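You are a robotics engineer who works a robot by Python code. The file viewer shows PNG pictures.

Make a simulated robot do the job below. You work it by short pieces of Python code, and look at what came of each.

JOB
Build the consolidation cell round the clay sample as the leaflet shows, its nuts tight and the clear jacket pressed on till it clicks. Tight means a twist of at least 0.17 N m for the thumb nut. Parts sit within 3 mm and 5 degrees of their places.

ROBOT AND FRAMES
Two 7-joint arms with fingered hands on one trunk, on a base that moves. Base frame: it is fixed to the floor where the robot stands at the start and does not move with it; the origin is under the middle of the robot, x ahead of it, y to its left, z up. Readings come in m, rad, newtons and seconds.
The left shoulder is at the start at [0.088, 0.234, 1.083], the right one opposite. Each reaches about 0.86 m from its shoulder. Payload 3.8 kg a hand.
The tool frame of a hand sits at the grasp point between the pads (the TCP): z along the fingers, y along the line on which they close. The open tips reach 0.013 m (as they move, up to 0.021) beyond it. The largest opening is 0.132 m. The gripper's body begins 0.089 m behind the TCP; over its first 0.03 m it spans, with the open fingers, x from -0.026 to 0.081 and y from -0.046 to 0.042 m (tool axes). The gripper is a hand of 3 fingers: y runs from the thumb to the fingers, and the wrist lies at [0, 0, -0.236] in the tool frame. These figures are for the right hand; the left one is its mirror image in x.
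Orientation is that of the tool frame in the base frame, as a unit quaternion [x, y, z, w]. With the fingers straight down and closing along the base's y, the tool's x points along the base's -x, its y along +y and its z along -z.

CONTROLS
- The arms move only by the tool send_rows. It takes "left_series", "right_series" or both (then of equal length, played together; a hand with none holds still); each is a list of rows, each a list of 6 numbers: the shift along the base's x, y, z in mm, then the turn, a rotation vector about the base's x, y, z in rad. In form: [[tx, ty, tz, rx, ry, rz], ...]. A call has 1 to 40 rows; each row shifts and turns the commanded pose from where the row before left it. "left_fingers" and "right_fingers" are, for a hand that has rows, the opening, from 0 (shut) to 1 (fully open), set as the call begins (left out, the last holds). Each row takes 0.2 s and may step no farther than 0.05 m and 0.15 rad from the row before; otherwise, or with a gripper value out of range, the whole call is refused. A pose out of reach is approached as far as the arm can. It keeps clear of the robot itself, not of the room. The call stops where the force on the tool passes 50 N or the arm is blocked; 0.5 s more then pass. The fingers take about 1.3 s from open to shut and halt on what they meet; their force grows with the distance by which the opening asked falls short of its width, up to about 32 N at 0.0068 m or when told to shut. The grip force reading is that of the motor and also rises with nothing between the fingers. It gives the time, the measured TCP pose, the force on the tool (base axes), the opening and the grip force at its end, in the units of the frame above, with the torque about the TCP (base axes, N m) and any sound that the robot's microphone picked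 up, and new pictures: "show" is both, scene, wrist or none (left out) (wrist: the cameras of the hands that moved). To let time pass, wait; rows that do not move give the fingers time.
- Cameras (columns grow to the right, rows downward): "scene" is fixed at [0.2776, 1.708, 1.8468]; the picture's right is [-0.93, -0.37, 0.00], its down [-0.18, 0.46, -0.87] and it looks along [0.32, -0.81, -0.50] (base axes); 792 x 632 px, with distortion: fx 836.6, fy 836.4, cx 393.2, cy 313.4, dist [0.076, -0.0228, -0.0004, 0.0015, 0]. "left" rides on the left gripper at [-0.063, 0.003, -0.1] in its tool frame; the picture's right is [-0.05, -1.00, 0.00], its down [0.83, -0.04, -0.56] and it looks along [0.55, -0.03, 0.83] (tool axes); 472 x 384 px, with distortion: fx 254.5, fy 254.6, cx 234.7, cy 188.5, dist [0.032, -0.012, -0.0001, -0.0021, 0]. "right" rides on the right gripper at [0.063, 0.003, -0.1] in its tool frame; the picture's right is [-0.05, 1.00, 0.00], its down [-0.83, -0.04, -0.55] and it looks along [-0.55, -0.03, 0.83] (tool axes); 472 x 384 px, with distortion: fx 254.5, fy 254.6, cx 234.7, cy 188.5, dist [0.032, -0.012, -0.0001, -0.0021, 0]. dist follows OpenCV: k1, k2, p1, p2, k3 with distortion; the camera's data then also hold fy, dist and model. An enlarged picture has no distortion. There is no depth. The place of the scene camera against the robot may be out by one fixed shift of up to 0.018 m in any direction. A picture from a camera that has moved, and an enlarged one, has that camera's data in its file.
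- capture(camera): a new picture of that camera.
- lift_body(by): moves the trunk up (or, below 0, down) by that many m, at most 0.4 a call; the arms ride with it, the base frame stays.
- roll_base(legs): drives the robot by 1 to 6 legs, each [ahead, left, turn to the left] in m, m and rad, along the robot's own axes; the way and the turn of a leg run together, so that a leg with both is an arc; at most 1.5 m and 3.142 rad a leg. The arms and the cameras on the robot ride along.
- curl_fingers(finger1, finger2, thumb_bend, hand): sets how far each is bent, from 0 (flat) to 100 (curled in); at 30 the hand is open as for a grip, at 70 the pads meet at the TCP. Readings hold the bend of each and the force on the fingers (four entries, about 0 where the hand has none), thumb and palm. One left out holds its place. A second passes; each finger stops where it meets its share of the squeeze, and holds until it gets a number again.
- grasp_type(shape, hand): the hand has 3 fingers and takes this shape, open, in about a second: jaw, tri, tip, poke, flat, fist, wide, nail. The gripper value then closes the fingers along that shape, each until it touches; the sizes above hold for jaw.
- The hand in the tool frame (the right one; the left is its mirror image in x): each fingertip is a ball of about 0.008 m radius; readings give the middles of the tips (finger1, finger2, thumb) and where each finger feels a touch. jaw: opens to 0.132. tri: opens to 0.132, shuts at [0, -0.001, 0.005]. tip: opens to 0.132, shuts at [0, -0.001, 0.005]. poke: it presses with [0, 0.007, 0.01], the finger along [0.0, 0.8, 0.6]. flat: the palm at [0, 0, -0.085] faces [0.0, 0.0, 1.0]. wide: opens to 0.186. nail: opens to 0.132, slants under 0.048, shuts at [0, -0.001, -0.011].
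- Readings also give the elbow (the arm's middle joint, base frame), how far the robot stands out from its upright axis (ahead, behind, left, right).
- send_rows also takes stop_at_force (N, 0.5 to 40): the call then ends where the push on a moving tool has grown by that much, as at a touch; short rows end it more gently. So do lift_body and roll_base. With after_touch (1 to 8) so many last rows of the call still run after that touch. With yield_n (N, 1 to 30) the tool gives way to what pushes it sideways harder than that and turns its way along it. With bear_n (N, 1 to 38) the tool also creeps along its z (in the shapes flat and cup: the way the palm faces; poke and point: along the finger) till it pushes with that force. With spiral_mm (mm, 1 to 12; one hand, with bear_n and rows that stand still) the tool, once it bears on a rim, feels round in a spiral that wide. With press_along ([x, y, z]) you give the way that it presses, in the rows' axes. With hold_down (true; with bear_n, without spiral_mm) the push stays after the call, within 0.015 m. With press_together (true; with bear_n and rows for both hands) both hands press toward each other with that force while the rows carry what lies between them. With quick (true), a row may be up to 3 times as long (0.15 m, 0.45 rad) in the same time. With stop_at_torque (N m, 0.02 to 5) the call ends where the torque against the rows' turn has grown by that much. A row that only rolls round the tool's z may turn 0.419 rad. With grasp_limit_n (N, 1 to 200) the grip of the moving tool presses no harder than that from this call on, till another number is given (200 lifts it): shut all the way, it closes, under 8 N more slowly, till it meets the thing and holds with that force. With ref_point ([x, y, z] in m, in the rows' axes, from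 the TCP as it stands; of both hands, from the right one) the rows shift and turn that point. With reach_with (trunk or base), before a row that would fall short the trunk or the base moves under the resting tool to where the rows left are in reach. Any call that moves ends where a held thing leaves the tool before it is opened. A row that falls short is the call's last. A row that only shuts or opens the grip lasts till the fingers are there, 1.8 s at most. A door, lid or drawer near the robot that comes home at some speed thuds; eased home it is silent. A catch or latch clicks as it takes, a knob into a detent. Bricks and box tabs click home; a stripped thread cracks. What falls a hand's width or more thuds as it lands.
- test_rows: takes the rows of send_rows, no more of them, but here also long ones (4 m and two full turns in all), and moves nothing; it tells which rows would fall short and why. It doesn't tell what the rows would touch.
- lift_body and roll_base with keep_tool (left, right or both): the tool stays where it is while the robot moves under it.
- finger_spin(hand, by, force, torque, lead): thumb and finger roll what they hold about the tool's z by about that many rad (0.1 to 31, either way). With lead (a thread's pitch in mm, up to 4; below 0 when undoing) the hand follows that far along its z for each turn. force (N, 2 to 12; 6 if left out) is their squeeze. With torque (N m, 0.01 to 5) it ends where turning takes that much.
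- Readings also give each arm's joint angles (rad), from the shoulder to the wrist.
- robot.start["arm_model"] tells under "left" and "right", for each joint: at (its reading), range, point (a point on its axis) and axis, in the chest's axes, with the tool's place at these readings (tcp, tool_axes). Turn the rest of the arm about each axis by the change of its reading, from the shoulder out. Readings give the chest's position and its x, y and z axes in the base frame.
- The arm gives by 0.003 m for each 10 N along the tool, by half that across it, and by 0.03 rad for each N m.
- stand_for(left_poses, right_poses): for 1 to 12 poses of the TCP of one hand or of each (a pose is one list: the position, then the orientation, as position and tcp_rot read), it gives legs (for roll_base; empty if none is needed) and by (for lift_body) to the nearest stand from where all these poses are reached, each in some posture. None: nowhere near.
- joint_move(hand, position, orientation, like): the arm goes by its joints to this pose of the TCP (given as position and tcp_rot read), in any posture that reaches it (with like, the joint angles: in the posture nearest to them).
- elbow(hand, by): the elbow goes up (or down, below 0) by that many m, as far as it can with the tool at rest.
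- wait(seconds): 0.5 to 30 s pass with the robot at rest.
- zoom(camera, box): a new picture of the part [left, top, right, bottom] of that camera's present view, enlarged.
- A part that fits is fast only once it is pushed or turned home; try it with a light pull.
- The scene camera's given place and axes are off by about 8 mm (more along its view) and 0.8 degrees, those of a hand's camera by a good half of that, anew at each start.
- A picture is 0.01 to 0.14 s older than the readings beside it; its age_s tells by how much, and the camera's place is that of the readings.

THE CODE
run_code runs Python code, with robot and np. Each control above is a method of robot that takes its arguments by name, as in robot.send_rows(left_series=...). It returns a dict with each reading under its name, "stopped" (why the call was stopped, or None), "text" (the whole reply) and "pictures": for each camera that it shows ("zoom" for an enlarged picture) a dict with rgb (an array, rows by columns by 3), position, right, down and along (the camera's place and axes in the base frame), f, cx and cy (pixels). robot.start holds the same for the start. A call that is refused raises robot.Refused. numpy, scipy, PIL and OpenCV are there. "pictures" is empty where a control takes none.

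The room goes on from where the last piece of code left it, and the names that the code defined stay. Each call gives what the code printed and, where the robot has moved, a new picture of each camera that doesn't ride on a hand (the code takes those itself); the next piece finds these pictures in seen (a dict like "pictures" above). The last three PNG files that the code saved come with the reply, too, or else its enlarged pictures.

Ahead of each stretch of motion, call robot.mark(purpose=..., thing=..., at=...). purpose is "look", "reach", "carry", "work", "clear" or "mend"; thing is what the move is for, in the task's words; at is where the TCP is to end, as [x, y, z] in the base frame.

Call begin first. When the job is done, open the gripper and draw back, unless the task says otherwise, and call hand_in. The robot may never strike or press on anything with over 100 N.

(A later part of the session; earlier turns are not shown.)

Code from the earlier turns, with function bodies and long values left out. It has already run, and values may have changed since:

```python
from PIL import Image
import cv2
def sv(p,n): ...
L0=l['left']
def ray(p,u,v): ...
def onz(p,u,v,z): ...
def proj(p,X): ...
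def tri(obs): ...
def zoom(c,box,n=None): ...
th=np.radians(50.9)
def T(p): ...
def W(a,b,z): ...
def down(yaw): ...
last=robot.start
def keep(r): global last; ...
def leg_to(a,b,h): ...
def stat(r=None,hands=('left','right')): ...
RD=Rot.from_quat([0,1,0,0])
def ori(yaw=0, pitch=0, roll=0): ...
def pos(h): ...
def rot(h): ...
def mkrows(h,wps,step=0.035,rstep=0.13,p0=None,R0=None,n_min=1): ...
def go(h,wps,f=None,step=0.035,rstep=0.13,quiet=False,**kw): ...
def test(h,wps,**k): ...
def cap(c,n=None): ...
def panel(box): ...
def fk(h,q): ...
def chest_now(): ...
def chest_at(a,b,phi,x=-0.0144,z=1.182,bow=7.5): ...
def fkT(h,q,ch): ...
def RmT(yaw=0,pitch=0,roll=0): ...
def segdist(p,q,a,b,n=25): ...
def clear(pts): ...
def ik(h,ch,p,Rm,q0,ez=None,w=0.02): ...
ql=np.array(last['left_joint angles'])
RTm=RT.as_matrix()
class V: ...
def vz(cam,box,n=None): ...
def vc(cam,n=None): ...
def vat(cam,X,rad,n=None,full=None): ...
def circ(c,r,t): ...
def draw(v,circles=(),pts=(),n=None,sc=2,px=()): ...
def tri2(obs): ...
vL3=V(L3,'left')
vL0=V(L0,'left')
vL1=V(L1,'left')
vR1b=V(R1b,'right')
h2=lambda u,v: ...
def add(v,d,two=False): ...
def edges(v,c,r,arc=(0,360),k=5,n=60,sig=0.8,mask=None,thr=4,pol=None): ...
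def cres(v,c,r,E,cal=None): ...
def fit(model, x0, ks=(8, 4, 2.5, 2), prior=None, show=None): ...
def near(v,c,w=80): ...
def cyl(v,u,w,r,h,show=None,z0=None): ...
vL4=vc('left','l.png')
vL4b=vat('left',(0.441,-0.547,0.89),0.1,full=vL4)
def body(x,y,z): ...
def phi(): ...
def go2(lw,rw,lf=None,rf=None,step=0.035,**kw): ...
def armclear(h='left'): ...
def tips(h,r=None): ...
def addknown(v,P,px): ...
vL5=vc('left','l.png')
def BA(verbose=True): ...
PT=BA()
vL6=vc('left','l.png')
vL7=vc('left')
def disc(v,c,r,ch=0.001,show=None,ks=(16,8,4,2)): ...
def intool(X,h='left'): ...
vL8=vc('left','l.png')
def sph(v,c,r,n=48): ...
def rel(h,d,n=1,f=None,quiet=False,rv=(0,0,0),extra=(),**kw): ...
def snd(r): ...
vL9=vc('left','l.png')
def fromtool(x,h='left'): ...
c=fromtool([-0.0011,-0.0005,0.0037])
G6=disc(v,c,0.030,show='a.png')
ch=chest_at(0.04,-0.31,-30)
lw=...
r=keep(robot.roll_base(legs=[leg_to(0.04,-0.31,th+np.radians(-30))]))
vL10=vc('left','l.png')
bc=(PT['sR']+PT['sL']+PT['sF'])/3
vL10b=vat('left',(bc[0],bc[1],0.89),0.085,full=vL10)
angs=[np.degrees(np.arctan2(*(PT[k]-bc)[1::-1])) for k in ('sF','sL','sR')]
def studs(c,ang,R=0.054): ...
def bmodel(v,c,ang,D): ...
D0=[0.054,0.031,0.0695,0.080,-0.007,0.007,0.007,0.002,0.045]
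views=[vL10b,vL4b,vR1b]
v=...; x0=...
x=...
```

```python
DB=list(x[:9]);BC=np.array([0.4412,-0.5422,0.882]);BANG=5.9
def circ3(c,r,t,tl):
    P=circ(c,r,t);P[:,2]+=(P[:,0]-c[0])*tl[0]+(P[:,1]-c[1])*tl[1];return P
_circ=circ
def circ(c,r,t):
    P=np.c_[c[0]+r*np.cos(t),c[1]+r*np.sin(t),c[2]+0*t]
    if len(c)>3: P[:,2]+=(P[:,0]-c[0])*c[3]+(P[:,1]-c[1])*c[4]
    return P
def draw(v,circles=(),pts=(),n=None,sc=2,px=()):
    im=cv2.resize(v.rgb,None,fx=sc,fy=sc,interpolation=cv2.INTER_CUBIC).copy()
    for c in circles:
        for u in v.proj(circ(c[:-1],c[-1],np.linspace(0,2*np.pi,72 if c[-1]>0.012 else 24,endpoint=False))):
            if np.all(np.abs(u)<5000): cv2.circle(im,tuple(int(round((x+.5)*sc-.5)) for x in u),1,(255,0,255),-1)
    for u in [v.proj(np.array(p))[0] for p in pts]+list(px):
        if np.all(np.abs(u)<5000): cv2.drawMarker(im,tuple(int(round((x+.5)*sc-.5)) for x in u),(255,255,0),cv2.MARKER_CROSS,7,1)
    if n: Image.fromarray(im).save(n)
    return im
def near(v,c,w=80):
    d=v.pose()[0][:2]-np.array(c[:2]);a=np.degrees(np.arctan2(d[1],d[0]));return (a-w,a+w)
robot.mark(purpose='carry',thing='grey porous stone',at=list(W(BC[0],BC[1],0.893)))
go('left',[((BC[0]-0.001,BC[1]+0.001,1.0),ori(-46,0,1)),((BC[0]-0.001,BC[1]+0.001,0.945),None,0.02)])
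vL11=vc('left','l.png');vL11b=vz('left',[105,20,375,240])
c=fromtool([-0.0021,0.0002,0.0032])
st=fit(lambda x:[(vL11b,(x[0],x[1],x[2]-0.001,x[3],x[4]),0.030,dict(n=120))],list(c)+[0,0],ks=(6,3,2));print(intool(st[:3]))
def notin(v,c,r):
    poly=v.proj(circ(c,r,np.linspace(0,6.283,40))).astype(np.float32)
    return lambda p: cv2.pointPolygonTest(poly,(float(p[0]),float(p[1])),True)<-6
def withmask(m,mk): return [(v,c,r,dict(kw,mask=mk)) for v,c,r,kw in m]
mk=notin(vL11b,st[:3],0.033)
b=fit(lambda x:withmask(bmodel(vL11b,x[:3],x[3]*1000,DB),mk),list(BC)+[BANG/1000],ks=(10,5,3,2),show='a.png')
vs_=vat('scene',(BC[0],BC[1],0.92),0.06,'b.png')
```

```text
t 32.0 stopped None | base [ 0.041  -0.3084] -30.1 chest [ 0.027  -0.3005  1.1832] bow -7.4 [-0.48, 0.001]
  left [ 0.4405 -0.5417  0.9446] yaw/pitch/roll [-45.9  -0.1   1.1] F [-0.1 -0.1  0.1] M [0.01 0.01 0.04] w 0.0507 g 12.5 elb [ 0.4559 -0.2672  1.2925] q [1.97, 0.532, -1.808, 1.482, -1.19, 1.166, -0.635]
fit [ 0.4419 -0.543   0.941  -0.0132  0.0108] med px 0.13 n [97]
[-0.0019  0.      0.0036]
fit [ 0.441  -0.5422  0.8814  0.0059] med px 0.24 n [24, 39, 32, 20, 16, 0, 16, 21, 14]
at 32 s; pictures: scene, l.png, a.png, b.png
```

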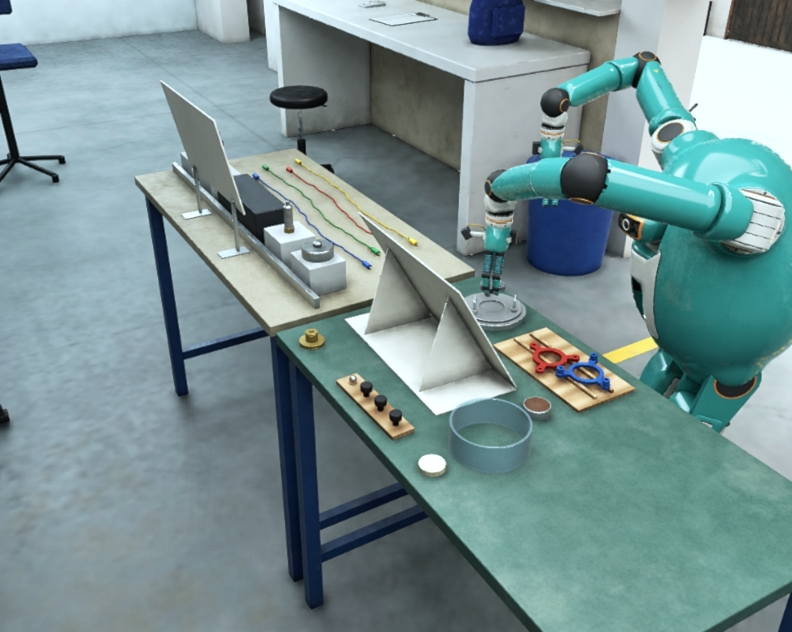

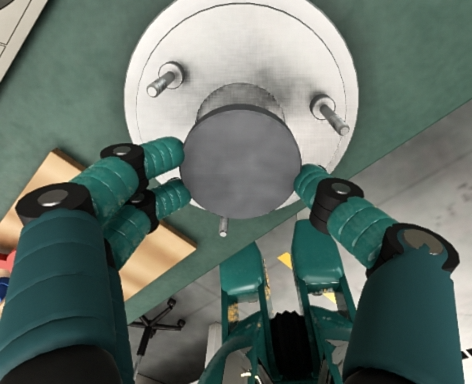

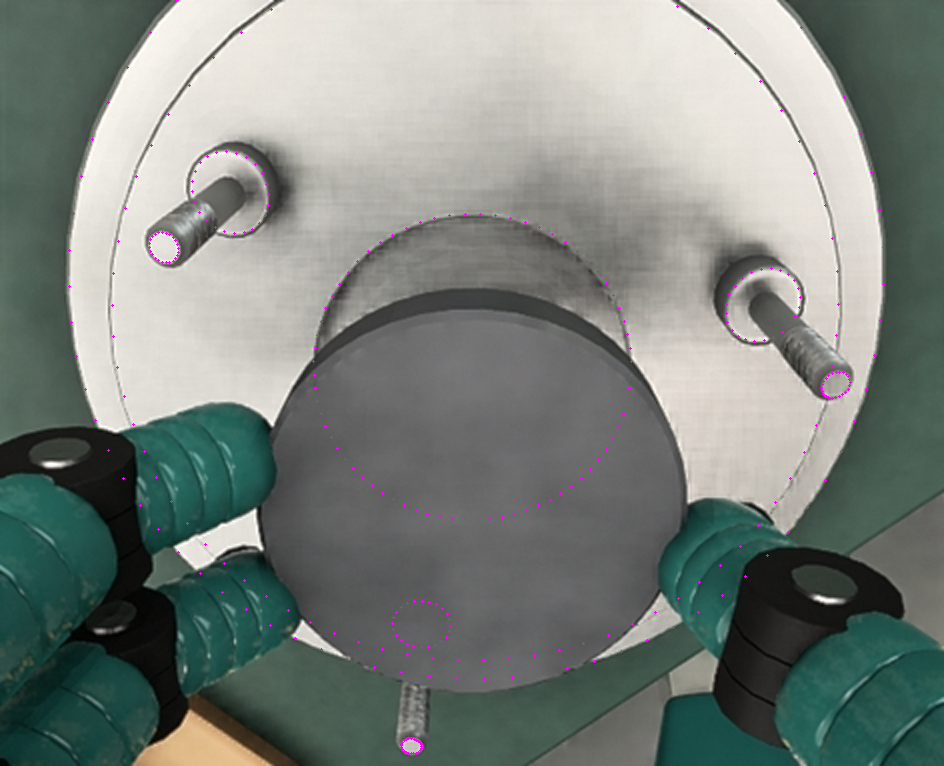

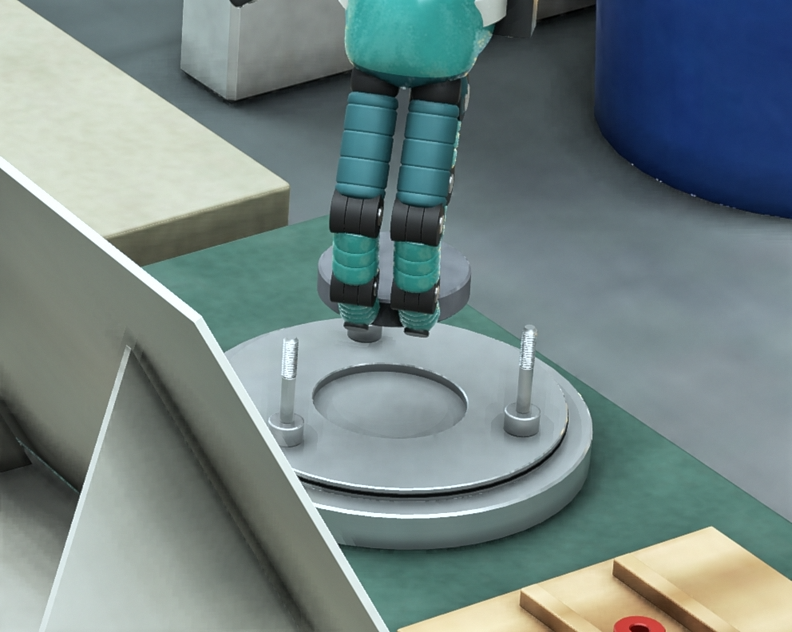

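```python
rel('left',(b[0]-st[0],b[1]-st[1],-0.0465),n=4)
vL12=vc('left');vL12b=vz('left',[90,10,390,254])
c=fromtool([-0.0019,0.0,0.0036])
st=fit(lambda x:[(vL12b,(x[0],x[1],x[2]-0.001,x[3],x[4]),0.030,dict(n=120))],list(c)+[0,0],ks=(4,3,2));print(intool(st[:3]))
mk=notin(vL12b,st[:3],0.033)
b=fit(lambda x:withmask(bmodel(vL12b,x[:3],x[3]*1000,DB),mk),b,ks=(10,5,3,2),show='a.png')
vs_=vat('scene',(BC[0],BC[1],0.90),0.06,'b.png')
```

```text
t 33.2 stopped None | base [ 0.041  -0.3084] -30.1 chest [ 0.0262 -0.3006  1.1819] bow -7.4 [-0.48, 0.001]
  left [ 0.4403 -0.5404  0.8965] yaw/pitch/roll [-45.9  -0.1   1.1] F [-0.5  0.3 -1.3] M [ 0.04 -0.   -0.01] w 0.0507 g 11.9 elb [ 0.4552 -0.2749  1.2648] q [1.913, 0.485, -1.862, 1.463, -1.232, 1.086, -0.618]
   >> ["left joints allow a turn about the tool's z of: [2.443, -4.189]"]
fit [ 0.4427 -0.5467  0.9022  0.085  -0.0882] med px 0.40 n [69]
[-0.0062 -0.0025 -0.0057]
fit [ 0.4402 -0.5435  0.8818  0.0058] med px 0.44 n [0, 44, 21, 17, 14, 21, 0, 13, 2]
at 33 s; pictures: scene, a.png, b.png
```

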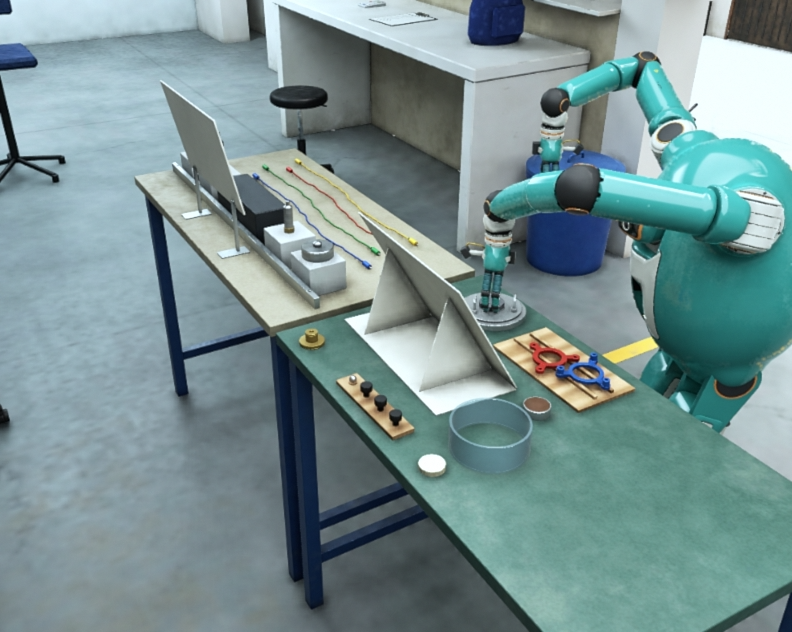

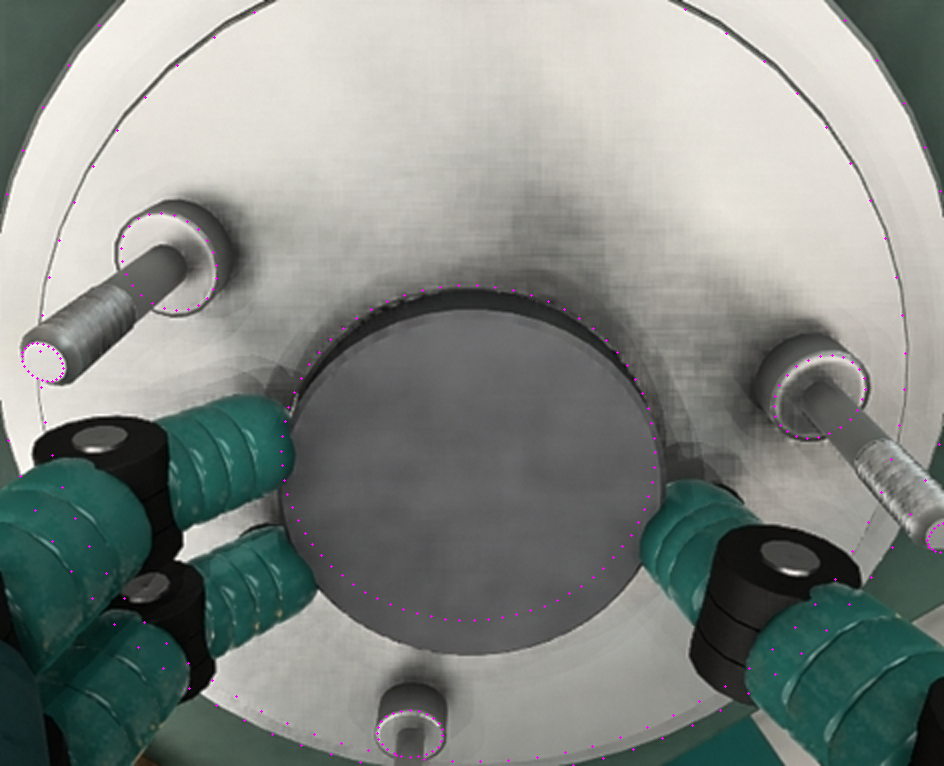

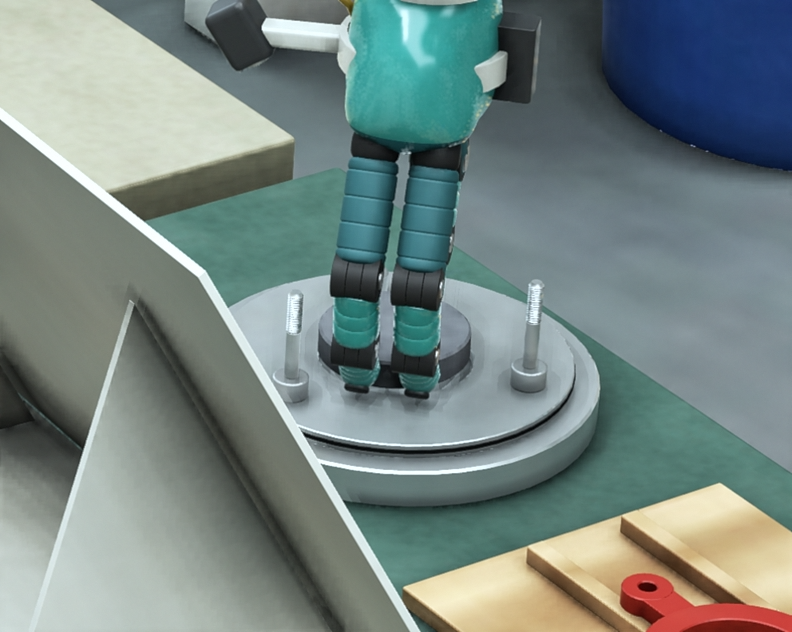

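```python
def greenmask(v,dil=5):
    im=v.rgb.astype(int);m=((im[...,1]-im[...,0]>25)&(im[...,2]-im[...,0]>25)).astype(np.uint8)
    return cv2.dilate(m,np.ones((2*dil+1,2*dil+1),np.uint8))
def nofinger(v,dil=5):
    m=greenmask(v,dil);return lambda p: m[int(p[1]),int(p[0])]==0
vL12c=vz('left',[160,85,325,225])
c=fromtool([-0.0019,0.0,0.0036]);nf=nofinger(vL12c)
ar=near(vL12c,c,45);af=(ar[0]+45+110,ar[0]+45+250)
st=fit(lambda x:[(vL12c,(x[0],x[1],x[2]-0.001),0.030,dict(n=50,mask=nf,arc=ar,pol=(-1,-1,-1))),(vL12c,(x[0],x[1],x[2]-0.001),0.030,dict(n=50,mask=nf,arc=af))],list(c),ks=(4,3,2));print(intool(st[:3]),c)
draw(vL12c,[list(st[:2])+[st[2]-0.001,0.03],list(st[:2])+[st[2]-0.009,0.03],list(b[:3])+[DB[1]]],n='a.png',sc=3)
```

```text
fit [ 0.4411 -0.5425  0.8931] med px 0.49 n [17, 6]
[-0.002  -0.001   0.0034] [ 0.4417 -0.5417  0.8929]
at 33 s; pictures: a.png
```

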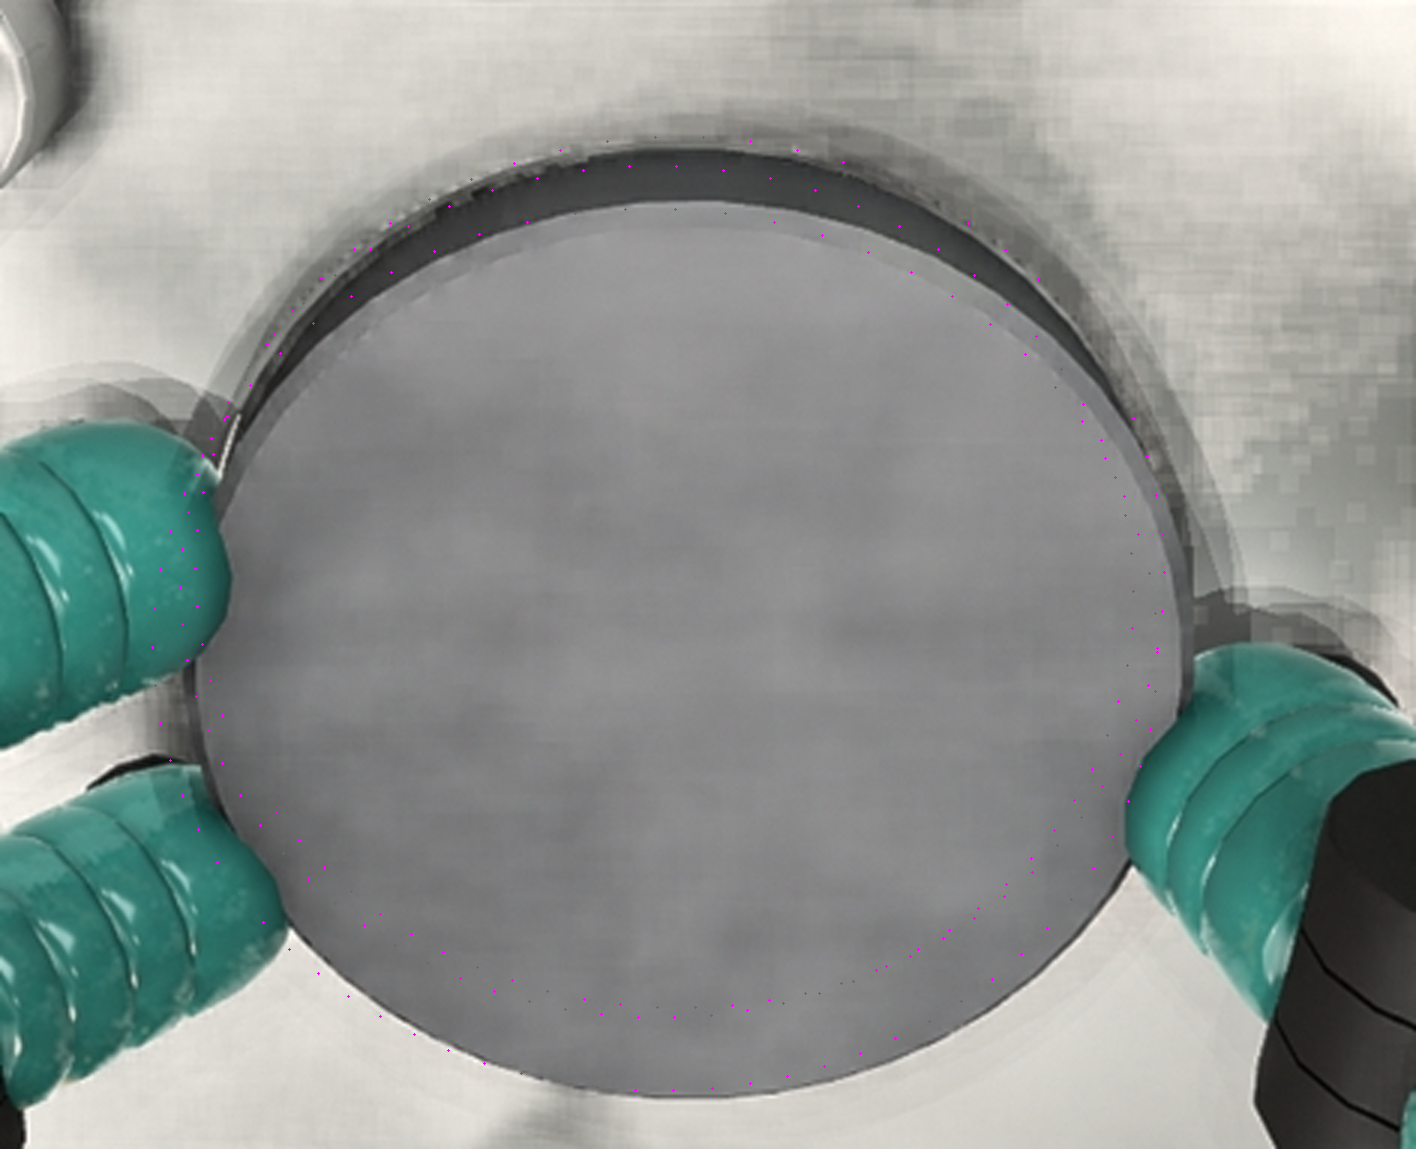

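```python
rr=robot.capture(camera='left');print(rr.keys());print(rr['text'][:600])
p=rr['pictures']['left'];print(p['position'],last['left_position'],last['left_tcp_rot'])
for v in (vL12,vL12b,vL12c): print(v.o)
v=V(p,'left');print(intool(v.o), rot('left').inv().as_matrix()@RTm@v.R)
print(rot('left').inv().apply(np.array(L0['position'])-robot.start['left_position']))
```

```text
dict_keys(['stopped', 'text', 'taken', 'pictures'])
taken
[0.7595 0.0062 0.9973] [0.6971, 0.0009, 0.8965] [-0.044, 0.999, 0.01, 0.0]
[ 0.4838 -0.5855  0.9973]
[ 0.4838 -0.5855  0.9973]
[ 0.4838 -0.5855  0.9973]
[-0.0627  0.0018 -0.1007] [[-0.054   0.8296  0.5558]
 [-0.9985 -0.0449 -0.0301]
 [-0.     -0.5566  0.8308]]
[-0.0626  0.0014 -0.1007]
at 33 s; pictures: none, as the robot has not moved
```

```python
c=fromtool([-0.0019,0.0,0.0036])
MOUNT_p=intool(vL12.o);MOUNT_R=rot('left').inv().as_matrix()@RTm@vL12.R
def toolpose(v):
    Rt=v.R@MOUNT_R.T;return v.o-Rt@MOUNT_p,Rt
ims=[]
for v in (vL9,vL11,vL12):
    p,Rt=toolpose(v);c=p+Rt@np.array([-0.0019,0.0,0.0036]);print(p,c,v.proj(c))
    ims.append(draw(v,[list(c[:2])+[c[2]-0.001,0.03]],sc=3)[250:720,480:980])
Image.fromarray(np.hstack(ims)).save('a.png')
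for v in (vL11b,vL12b,vL12c): print(v.f,v.cx,v.cy)
```

```text
[ 0.8664 -0.5436  0.873 ] [ 0.8673 -0.5453  0.8694] [[233.7601 172.224 ]]
[ 0.4421 -0.5392  0.9436] [ 0.4435 -0.5405  0.9401] [[233.7601 172.224 ]]
[ 0.4403 -0.5404  0.8965] [ 0.4417 -0.5417  0.8929] [[233.7601 172.224 ]]
446.8 226.0 292.3
403.3 226.8 279.1
698.5 214.2 282.5
at 33 s; pictures: a.png
```

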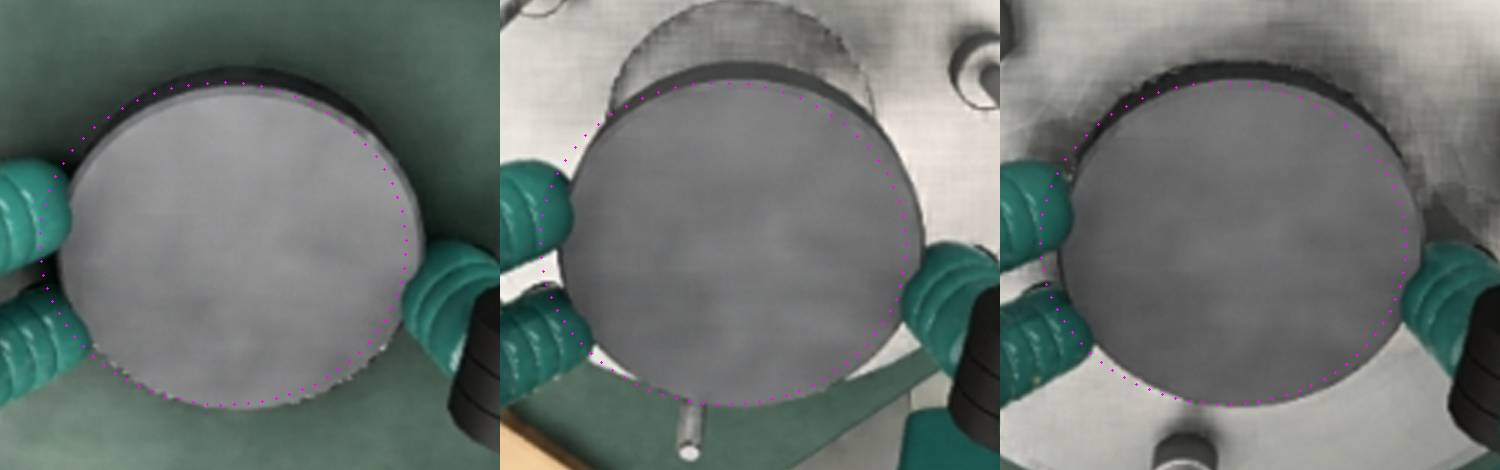

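```python
pairs=[(vL0,T(np.array(robot.start['left_position']))),(vL1,[0.4421,-0.1404,1.0696]),(vL3,[0.4442,-0.1404,1.1712]),(vL4,[0.542,-0.7533,1.1748]),(vL5,[0.864,-0.5471,0.9988]),(vL6,[0.8699,-0.5488,0.9155]),(vL7,[0.8699,-0.5488,0.916]),(vL8,[0.8648,-0.5452,0.8829]),(vL9,[0.8646,-0.5454,0.8744]),(vL10,[0.4778,-0.4525,1.1326]),(vL11,[0.4405,-0.5417,0.9446]),(vL12,[0.4403,-0.5404,0.8965])]
ms=[]
for v,p in pairs:
    Rt=v.R@MOUNT_R.T;m=Rt.T@(v.o-np.array(p));ms.append(m);print(m)
print((RD.inv().as_matrix()@RTm@vL0.R),MOUNT_R)
```

```text
[-0.0625  0.0048 -0.1007]
[-0.0636  0.004  -0.0997]
[-0.0633  0.0037 -0.0997]
[-0.0625  0.0037 -0.0996]
[-0.0629  0.0049 -0.1003]
[-0.063   0.0041 -0.1007]
[-0.0629  0.0041 -0.1007]
[-0.0636  0.0038 -0.0993]
[-0.062   0.0042 -0.0993]
[-0.0616  0.0029 -0.1008]
[-0.062   0.0047 -0.0997]
[-0.0628  0.0018 -0.1007]
[[-0.0538  0.8306  0.5543]
 [-0.9986 -0.0441 -0.0308]
 [-0.0011 -0.5552  0.8317]] [[-0.054   0.8296  0.5558]
 [-0.9985 -0.0449 -0.0301]
 [-0.     -0.5566  0.8308]]
at 33 s; pictures: none, as the robot has not moved
```

```python
MOUNT_p=np.array([-0.0627,0.0041,-0.1001])
M=(RD.inv().as_matrix()@RTm@vL0.R+MOUNT_R)/2;u_,_,vt_=np.linalg.svd(M);MOUNT_R=u_@vt_
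def t2w(v,x): p,R=toolpose(v);return p+R@np.array(x)
def w2t(v,X): p,R=toolpose(v);return R.T@(np.array(X)-p)
sth=w2t(vL11,[0.4419,-0.543,0.941]);print(sth)
c=t2w(vL12,sth);print(c)
nf=nofinger(vL12b);mk0=notin(vL12b,c,0.033);mk=lambda p: nf(p) and mk0(p)
b=fit(lambda x:withmask(bmodel(vL12b,x[:3],x[3]*1000,DB),mk),b,ks=(4,3,2))
print('offset',b[:3]-c)
draw(vL12c,[list(c[:2])+[c[2]-0.001,0.03],list(c[:2])+[c[2]-0.009,0.03],list(b[:3])+[DB[1]]],n='a.png',sc=3)
```

```text
[-0.0026 -0.0006  0.0033]
[ 0.4401 -0.5442  0.8938]
fit [ 0.4402 -0.5435  0.8818  0.0058] med px 0.38 n [0, 40, 19, 17, 12, 21, 0, 13, 2]
offset [ 0.0001  0.0007 -0.0121]
at 33 s; pictures: a.png
```

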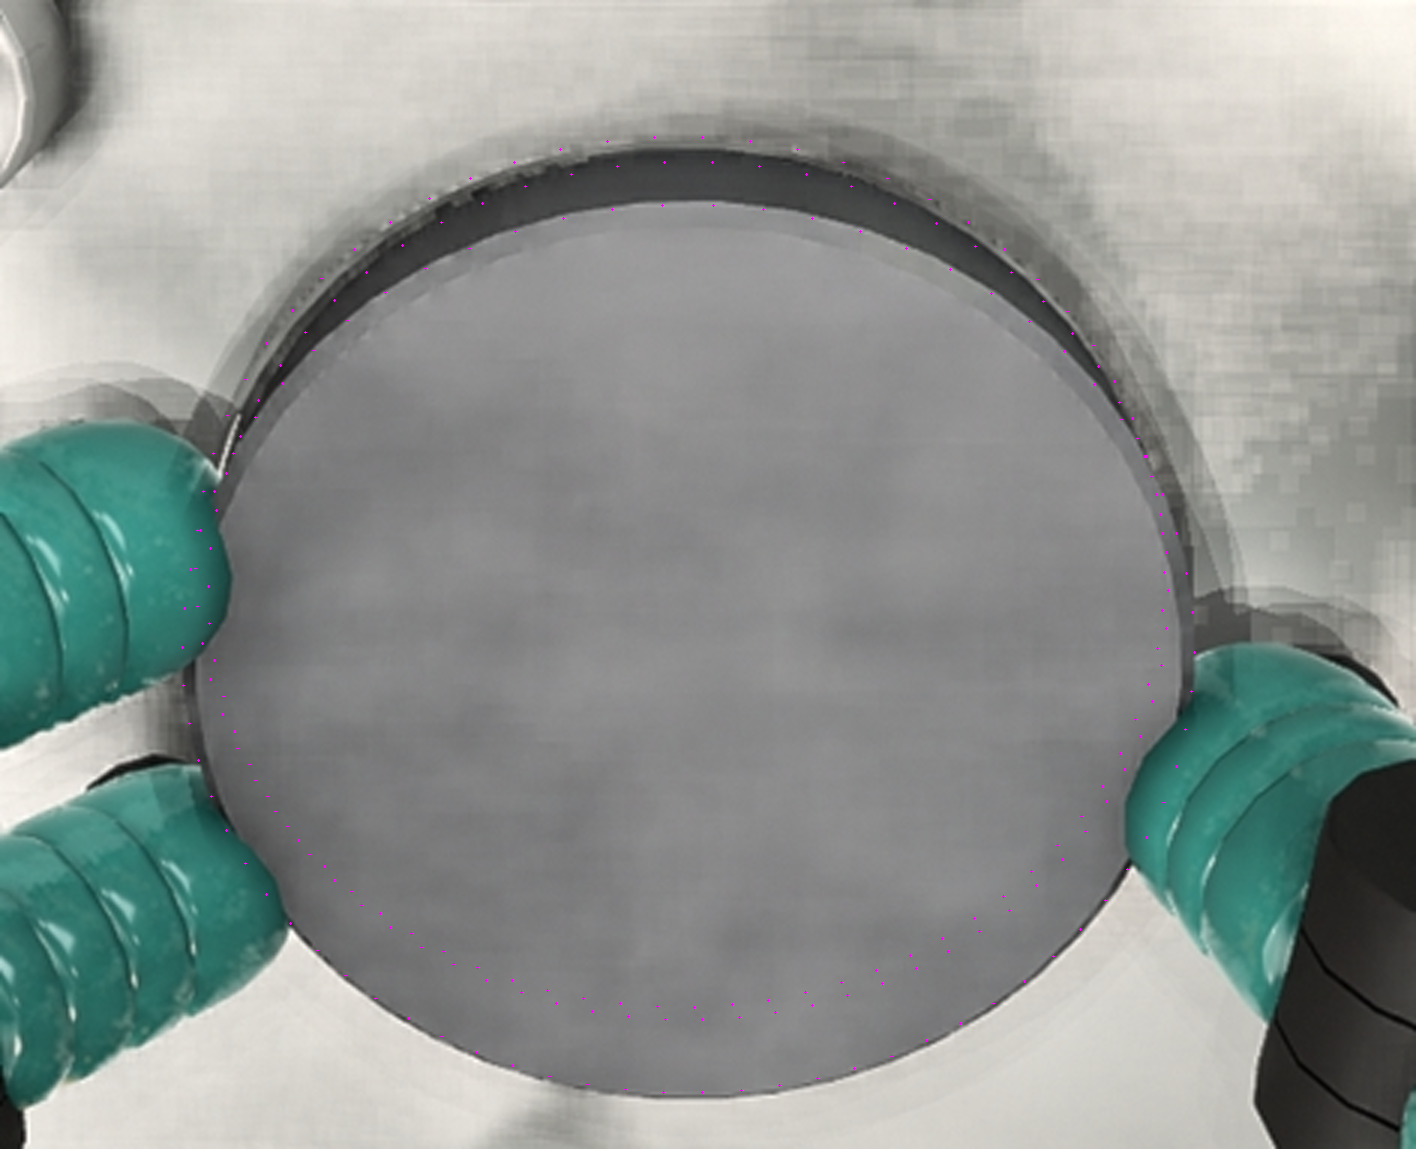

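```python
rel('left',(0.0,0.0006,-0.001),n=1,quiet=True)
r=rel('left',(0,0,-0.007),n=5,stop_at_force=2.5)
v=vz('left',[160,85,325,225]);c=t2w(v,sth);print(c,toolpose(v)[0])
draw(v,[list(c[:2])+[c[2]-0.001,0.03],list(b[:3])+[DB[1]]],n='a.png',sc=3)
```

```text
t 34.4 stopped stopped in row 2 (left hand): the force on the tool changed by as much as was asked; the commanded pose now lies on the row's line, as far along as the tool got | base [ 0.041  -0.3084] -30.1 chest [ 0.0262 -0.3005  1.1819] bow -7.4 [-0.48, 0.002]
  left [ 0.4392 -0.5403  0.8967] yaw/pitch/roll [-45.7   0.1   1. ] F [-1.3  0.3  0.3] M [-0.06  0.01 -0.02] w 0.0507 g 12.2 elb [ 0.4568 -0.2791  1.2678] q [1.911, 0.485, -1.862, 1.463, -1.234, 1.084, -0.62]
   >> ["left joints allow a turn about the tool's z of: [2.443, -4.189]", "stopped in row 2 (left hand): the force on the tool changed by as much as was asked; the commanded pose now lies on the row's line, as far along as the tool got"]
[ 0.4406 -0.5435  0.8917] [ 0.4392 -0.5412  0.895 ]
at 34 s; pictures: scene, a.png
```

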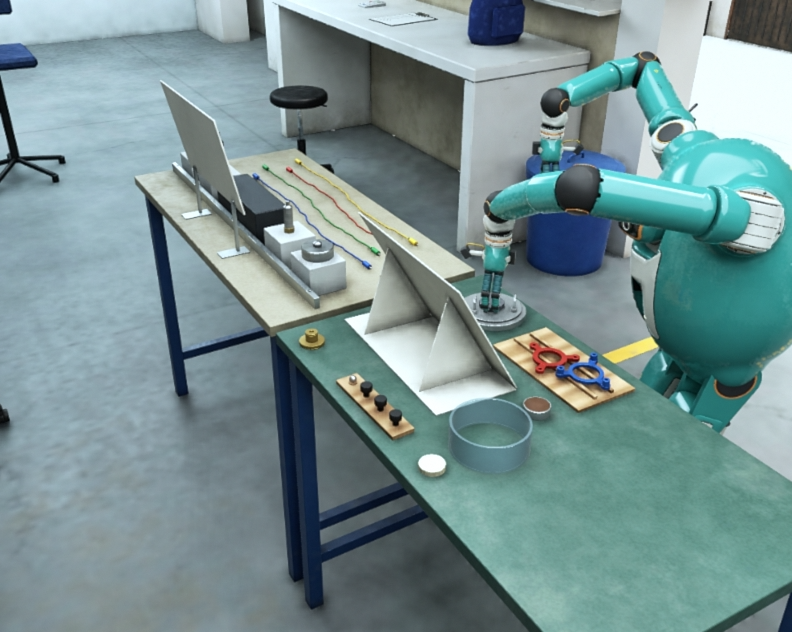

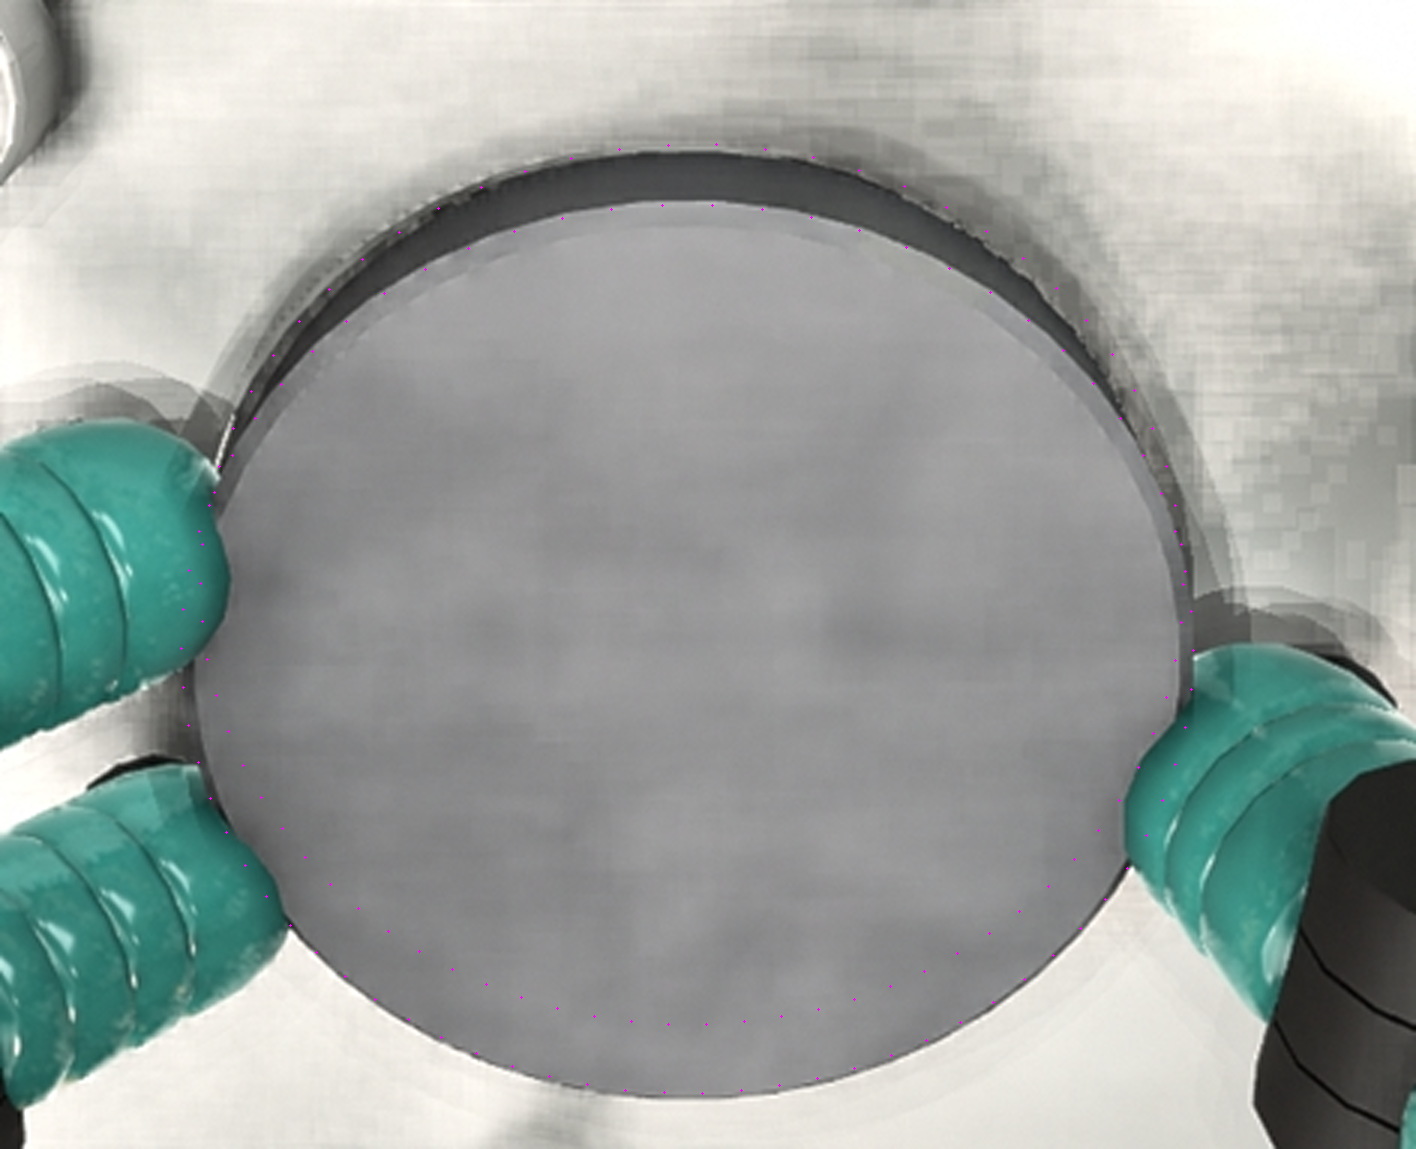

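```python
robot.mark(purpose='clear',thing='grey porous stone',at=list(W(0.44,-0.541,0.896)))
r=rel('left',(0,0,0.0),n=1,f=0.51)
vL13=vc('left');vL13b=vz('left',[90,10,390,254]);v=vz('left',[160,85,325,225])
nf=nofinger(vL13b);mk0=notin(vL13b,[b[0],b[1],0.888],0.033);mk=lambda p: nf(p) and mk0(p)
b=fit(lambda x:withmask(bmodel(vL13b,x[:3],x[3]*1000,DB),mk),b,ks=(6,4,3,2))
draw(v,[list(b[:2])+[b[2]+0.005,0.03],list(b[:3])+[DB[1]]],n='a.png',sc=3)
vs_=vat('scene',(BC[0],BC[1],0.90),0.05,'b.png')
```

```text
t 35.7 stopped None | base [ 0.041  -0.3084] -30.1 chest [ 0.026  -0.3005  1.1819] bow -7.4 [-0.48, 0.002]
  left [ 0.4392 -0.5403  0.8967] yaw/pitch/roll [-45.7   0.1   1.1] F [-0.7 -0.7  0. ] M [ 0.   -0.02  0.01] w 0.0678 g 0.0 elb [ 0.4554 -0.2799  1.2668] q [1.911, 0.485, -1.862, 1.463, -1.234, 1.084, -0.618]
   >> ["left joints allow a turn about the tool's z of: [2.443, -4.189]"]
fit [ 0.441  -0.542   0.8815  0.0059] med px 0.36 n [0, 32, 19, 18, 14, 20, 0, 16, 3]
at 36 s; pictures: scene, a.png, b.png
```

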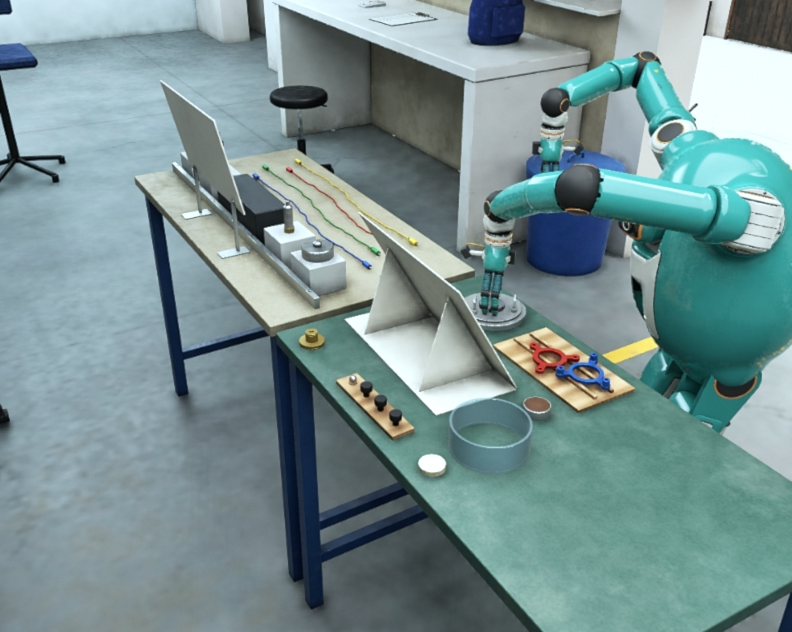

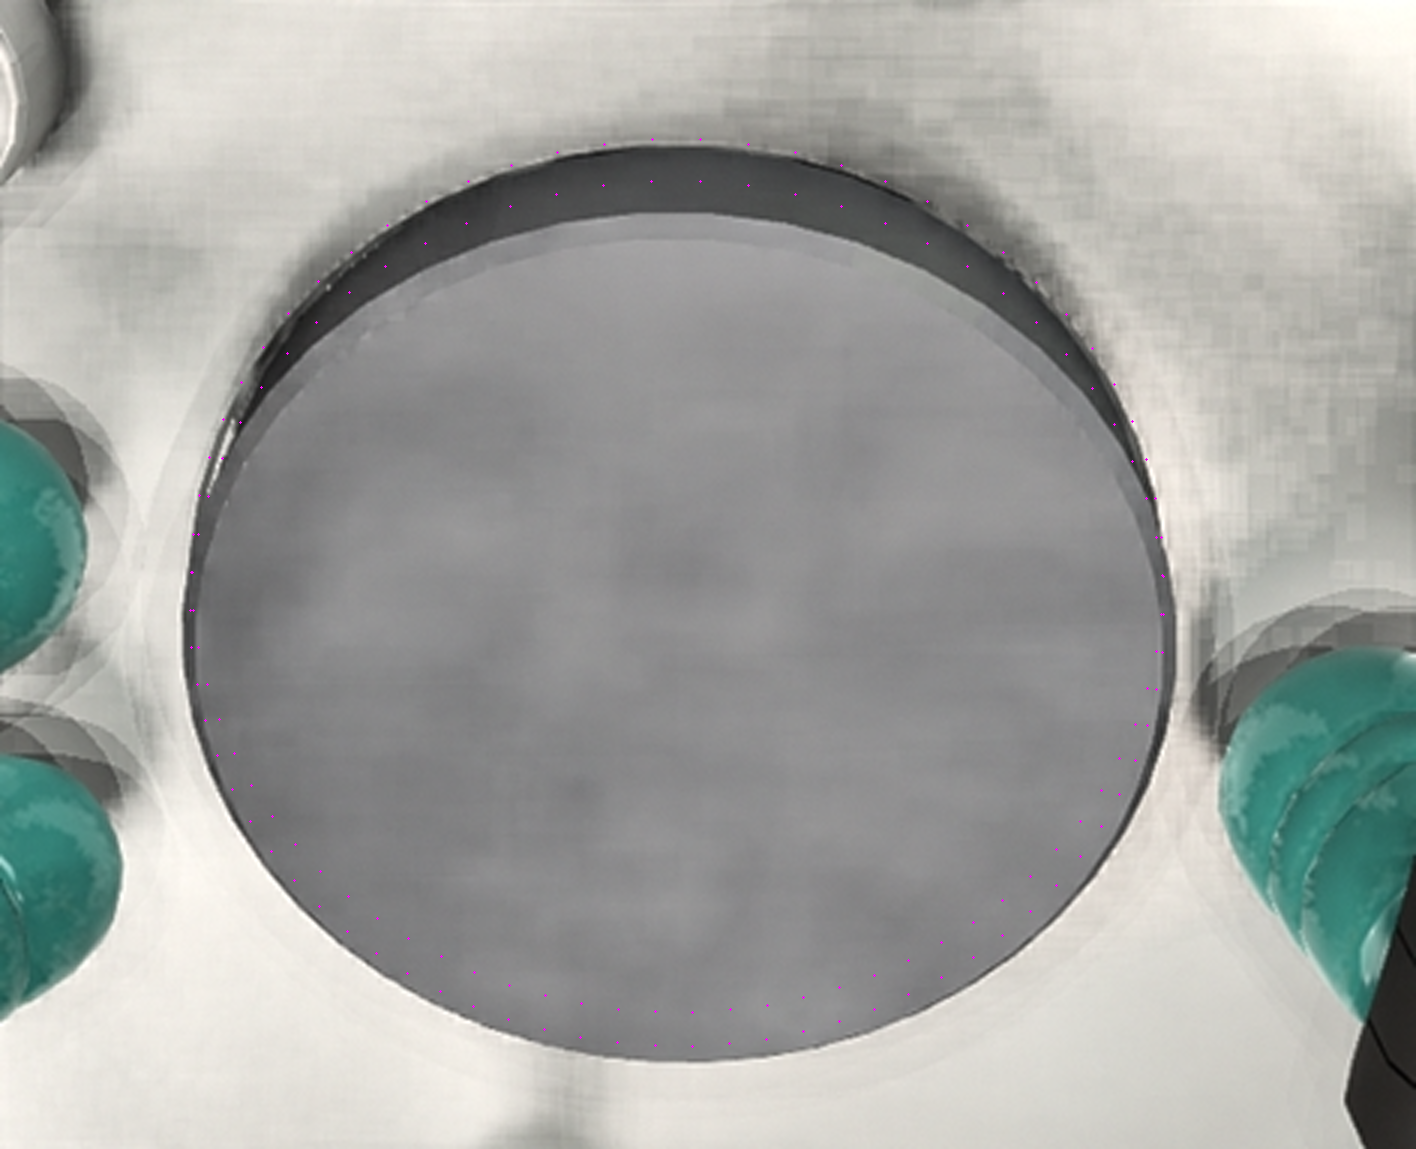

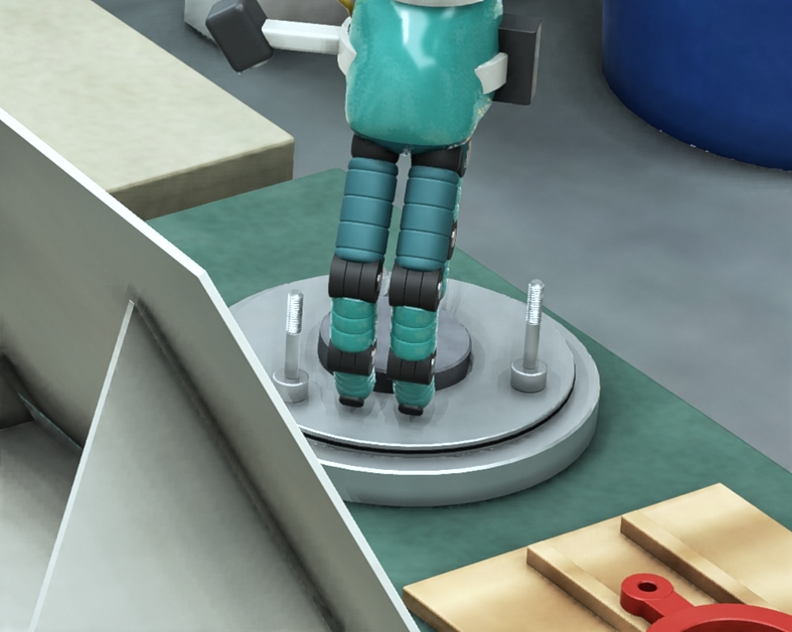

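```python
c0=[b[0],b[1],b[2]+0.0085]
ar=near(v,c0,60);af=(ar[0]+60+75,ar[0]+60+285)
st=fit(lambda x:[(v,(x[0],x[1],x[2]-0.001,x[3],x[4]),0.030,dict(n=50,arc=ar,pol=(-1,-1,-1))),(v,(x[0],x[1],x[2]-0.001,x[3],x[4]),0.030,dict(n=90,arc=af,pol=(1,1,1)))],c0+[0.03,-0.03],ks=(8,5,3,2),show='a.png')
print(st[:3]-b[:3],np.degrees(np.hypot(st[3],st[4])))
im=cv2.resize(vs_.rgb[270:430,280:520],None,fx=4,fy=4,interpolation=cv2.INTER_CUBIC);Image.fromarray(im).save('b.png')
```

```text
fit [ 0.4408 -0.5418  0.8907  0.0288 -0.0523] med px 0.08 n [49, 90]
[-0.0002  0.0001  0.0092] 3.4217622743142755
at 36 s; pictures: a.png, b.png
```

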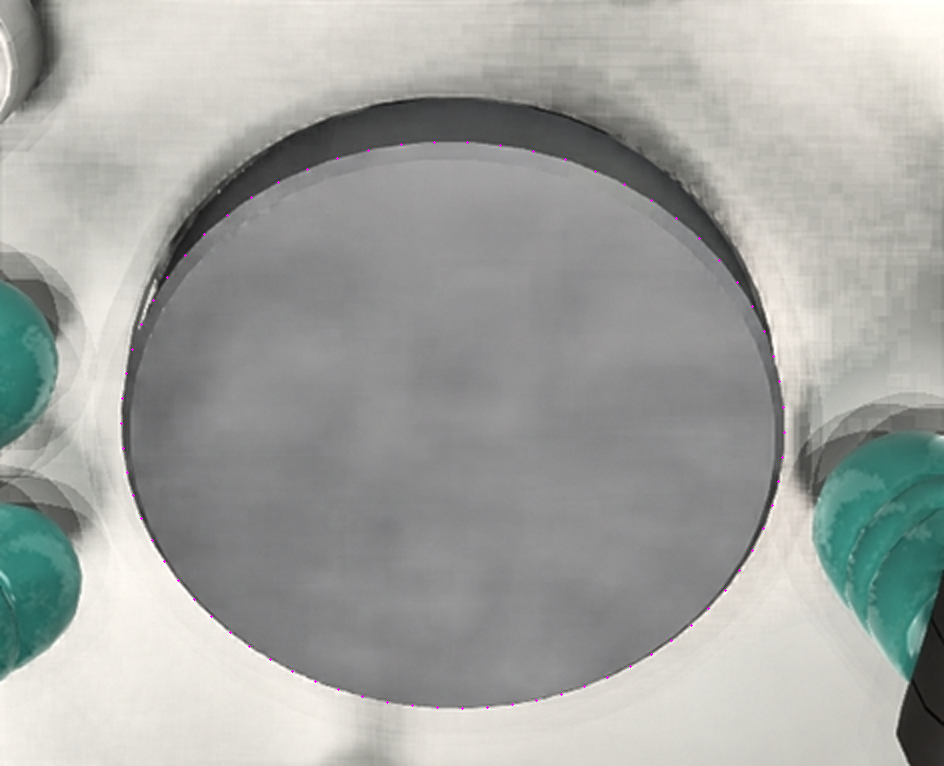

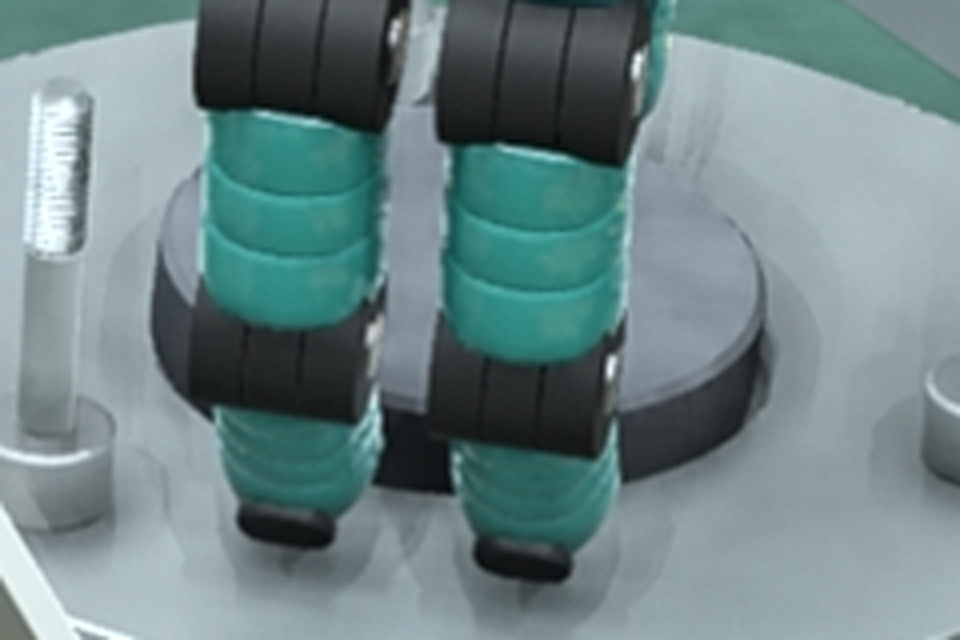

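```python
robot.mark(purpose='mend',thing='grey porous stone',at=list(W(0.44,-0.541,0.903)))
rel('left',(0.001,-0.001,0.014),n=2,quiet=True)
rel('left',(0,0,0),n=1,f=0.12,quiet=True)
rel('left',(0,0,-0.012),n=6,stop_at_force=2)
d=np.array([np.cos(np.radians(119)),np.sin(np.radians(119)),0])*0.002
rel('left',d,n=5,bear_n=3)
v=vz('left',[160,85,325,225]);draw(v,[list(b[:2])+[b[2]+0.0065,0.03],list(b[:3])+[DB[1]]],n='a.png',sc=2)
vs_=vat('scene',(BC[0],BC[1],0.90),0.05);Image.fromarray(cv2.resize(vs_.rgb[270:430,280:520],None,fx=4,fy=4,interpolation=cv2.INTER_CUBIC)).save('b.png')
```

```text
t 39.9 stopped stopped in row 5 (left hand): the force on the tool changed by as much as was asked; the commanded pose now lies on the row's line, as far along as the tool got | base [ 0.041  -0.3084] -30.1 chest [ 0.026  -0.3005  1.1819] bow -7.4 [-0.48, 0.002]
  left [ 0.4402 -0.5409  0.9058] yaw/pitch/roll [-45.7   0.1   1.1] F [ 0.1  0.1 -0.3] M [-0.02 -0.02  0.01] w 0.0154 g 0.1 elb [ 0.4559 -0.2748  1.2689] q [1.922, 0.494, -1.852, 1.466, -1.227, 1.098, -0.621]
   >> ["left joints allow a turn about the tool's z of: [2.443, -4.189]", "stopped in row 5 (left hand): the force on the tool changed by as much as was asked; the commanded pose now lies on the row's line, as far along as the tool got"]
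t 41.0 stopped None | base [ 0.041  -0.3084] -30.1 chest [ 0.026  -0.3005  1.1819] bow -7.4 [-0.48, 0.002]
  left [ 0.4401 -0.5412  0.9048] yaw/pitch/roll [-45.7  -0.    0.9] F [ 1.3 -1.3  2.9] M [-0.09  0.04 -0.01] w 0.015 g 0.0 elb [ 0.4542 -0.2745  1.2738] q [1.922, 0.497, -1.85, 1.473, -1.23, 1.094, -0.618]
   >> ["left joints allow a turn about the tool's z of: [2.443, -4.189]"]
at 41 s; pictures: scene, a.png, b.png
```

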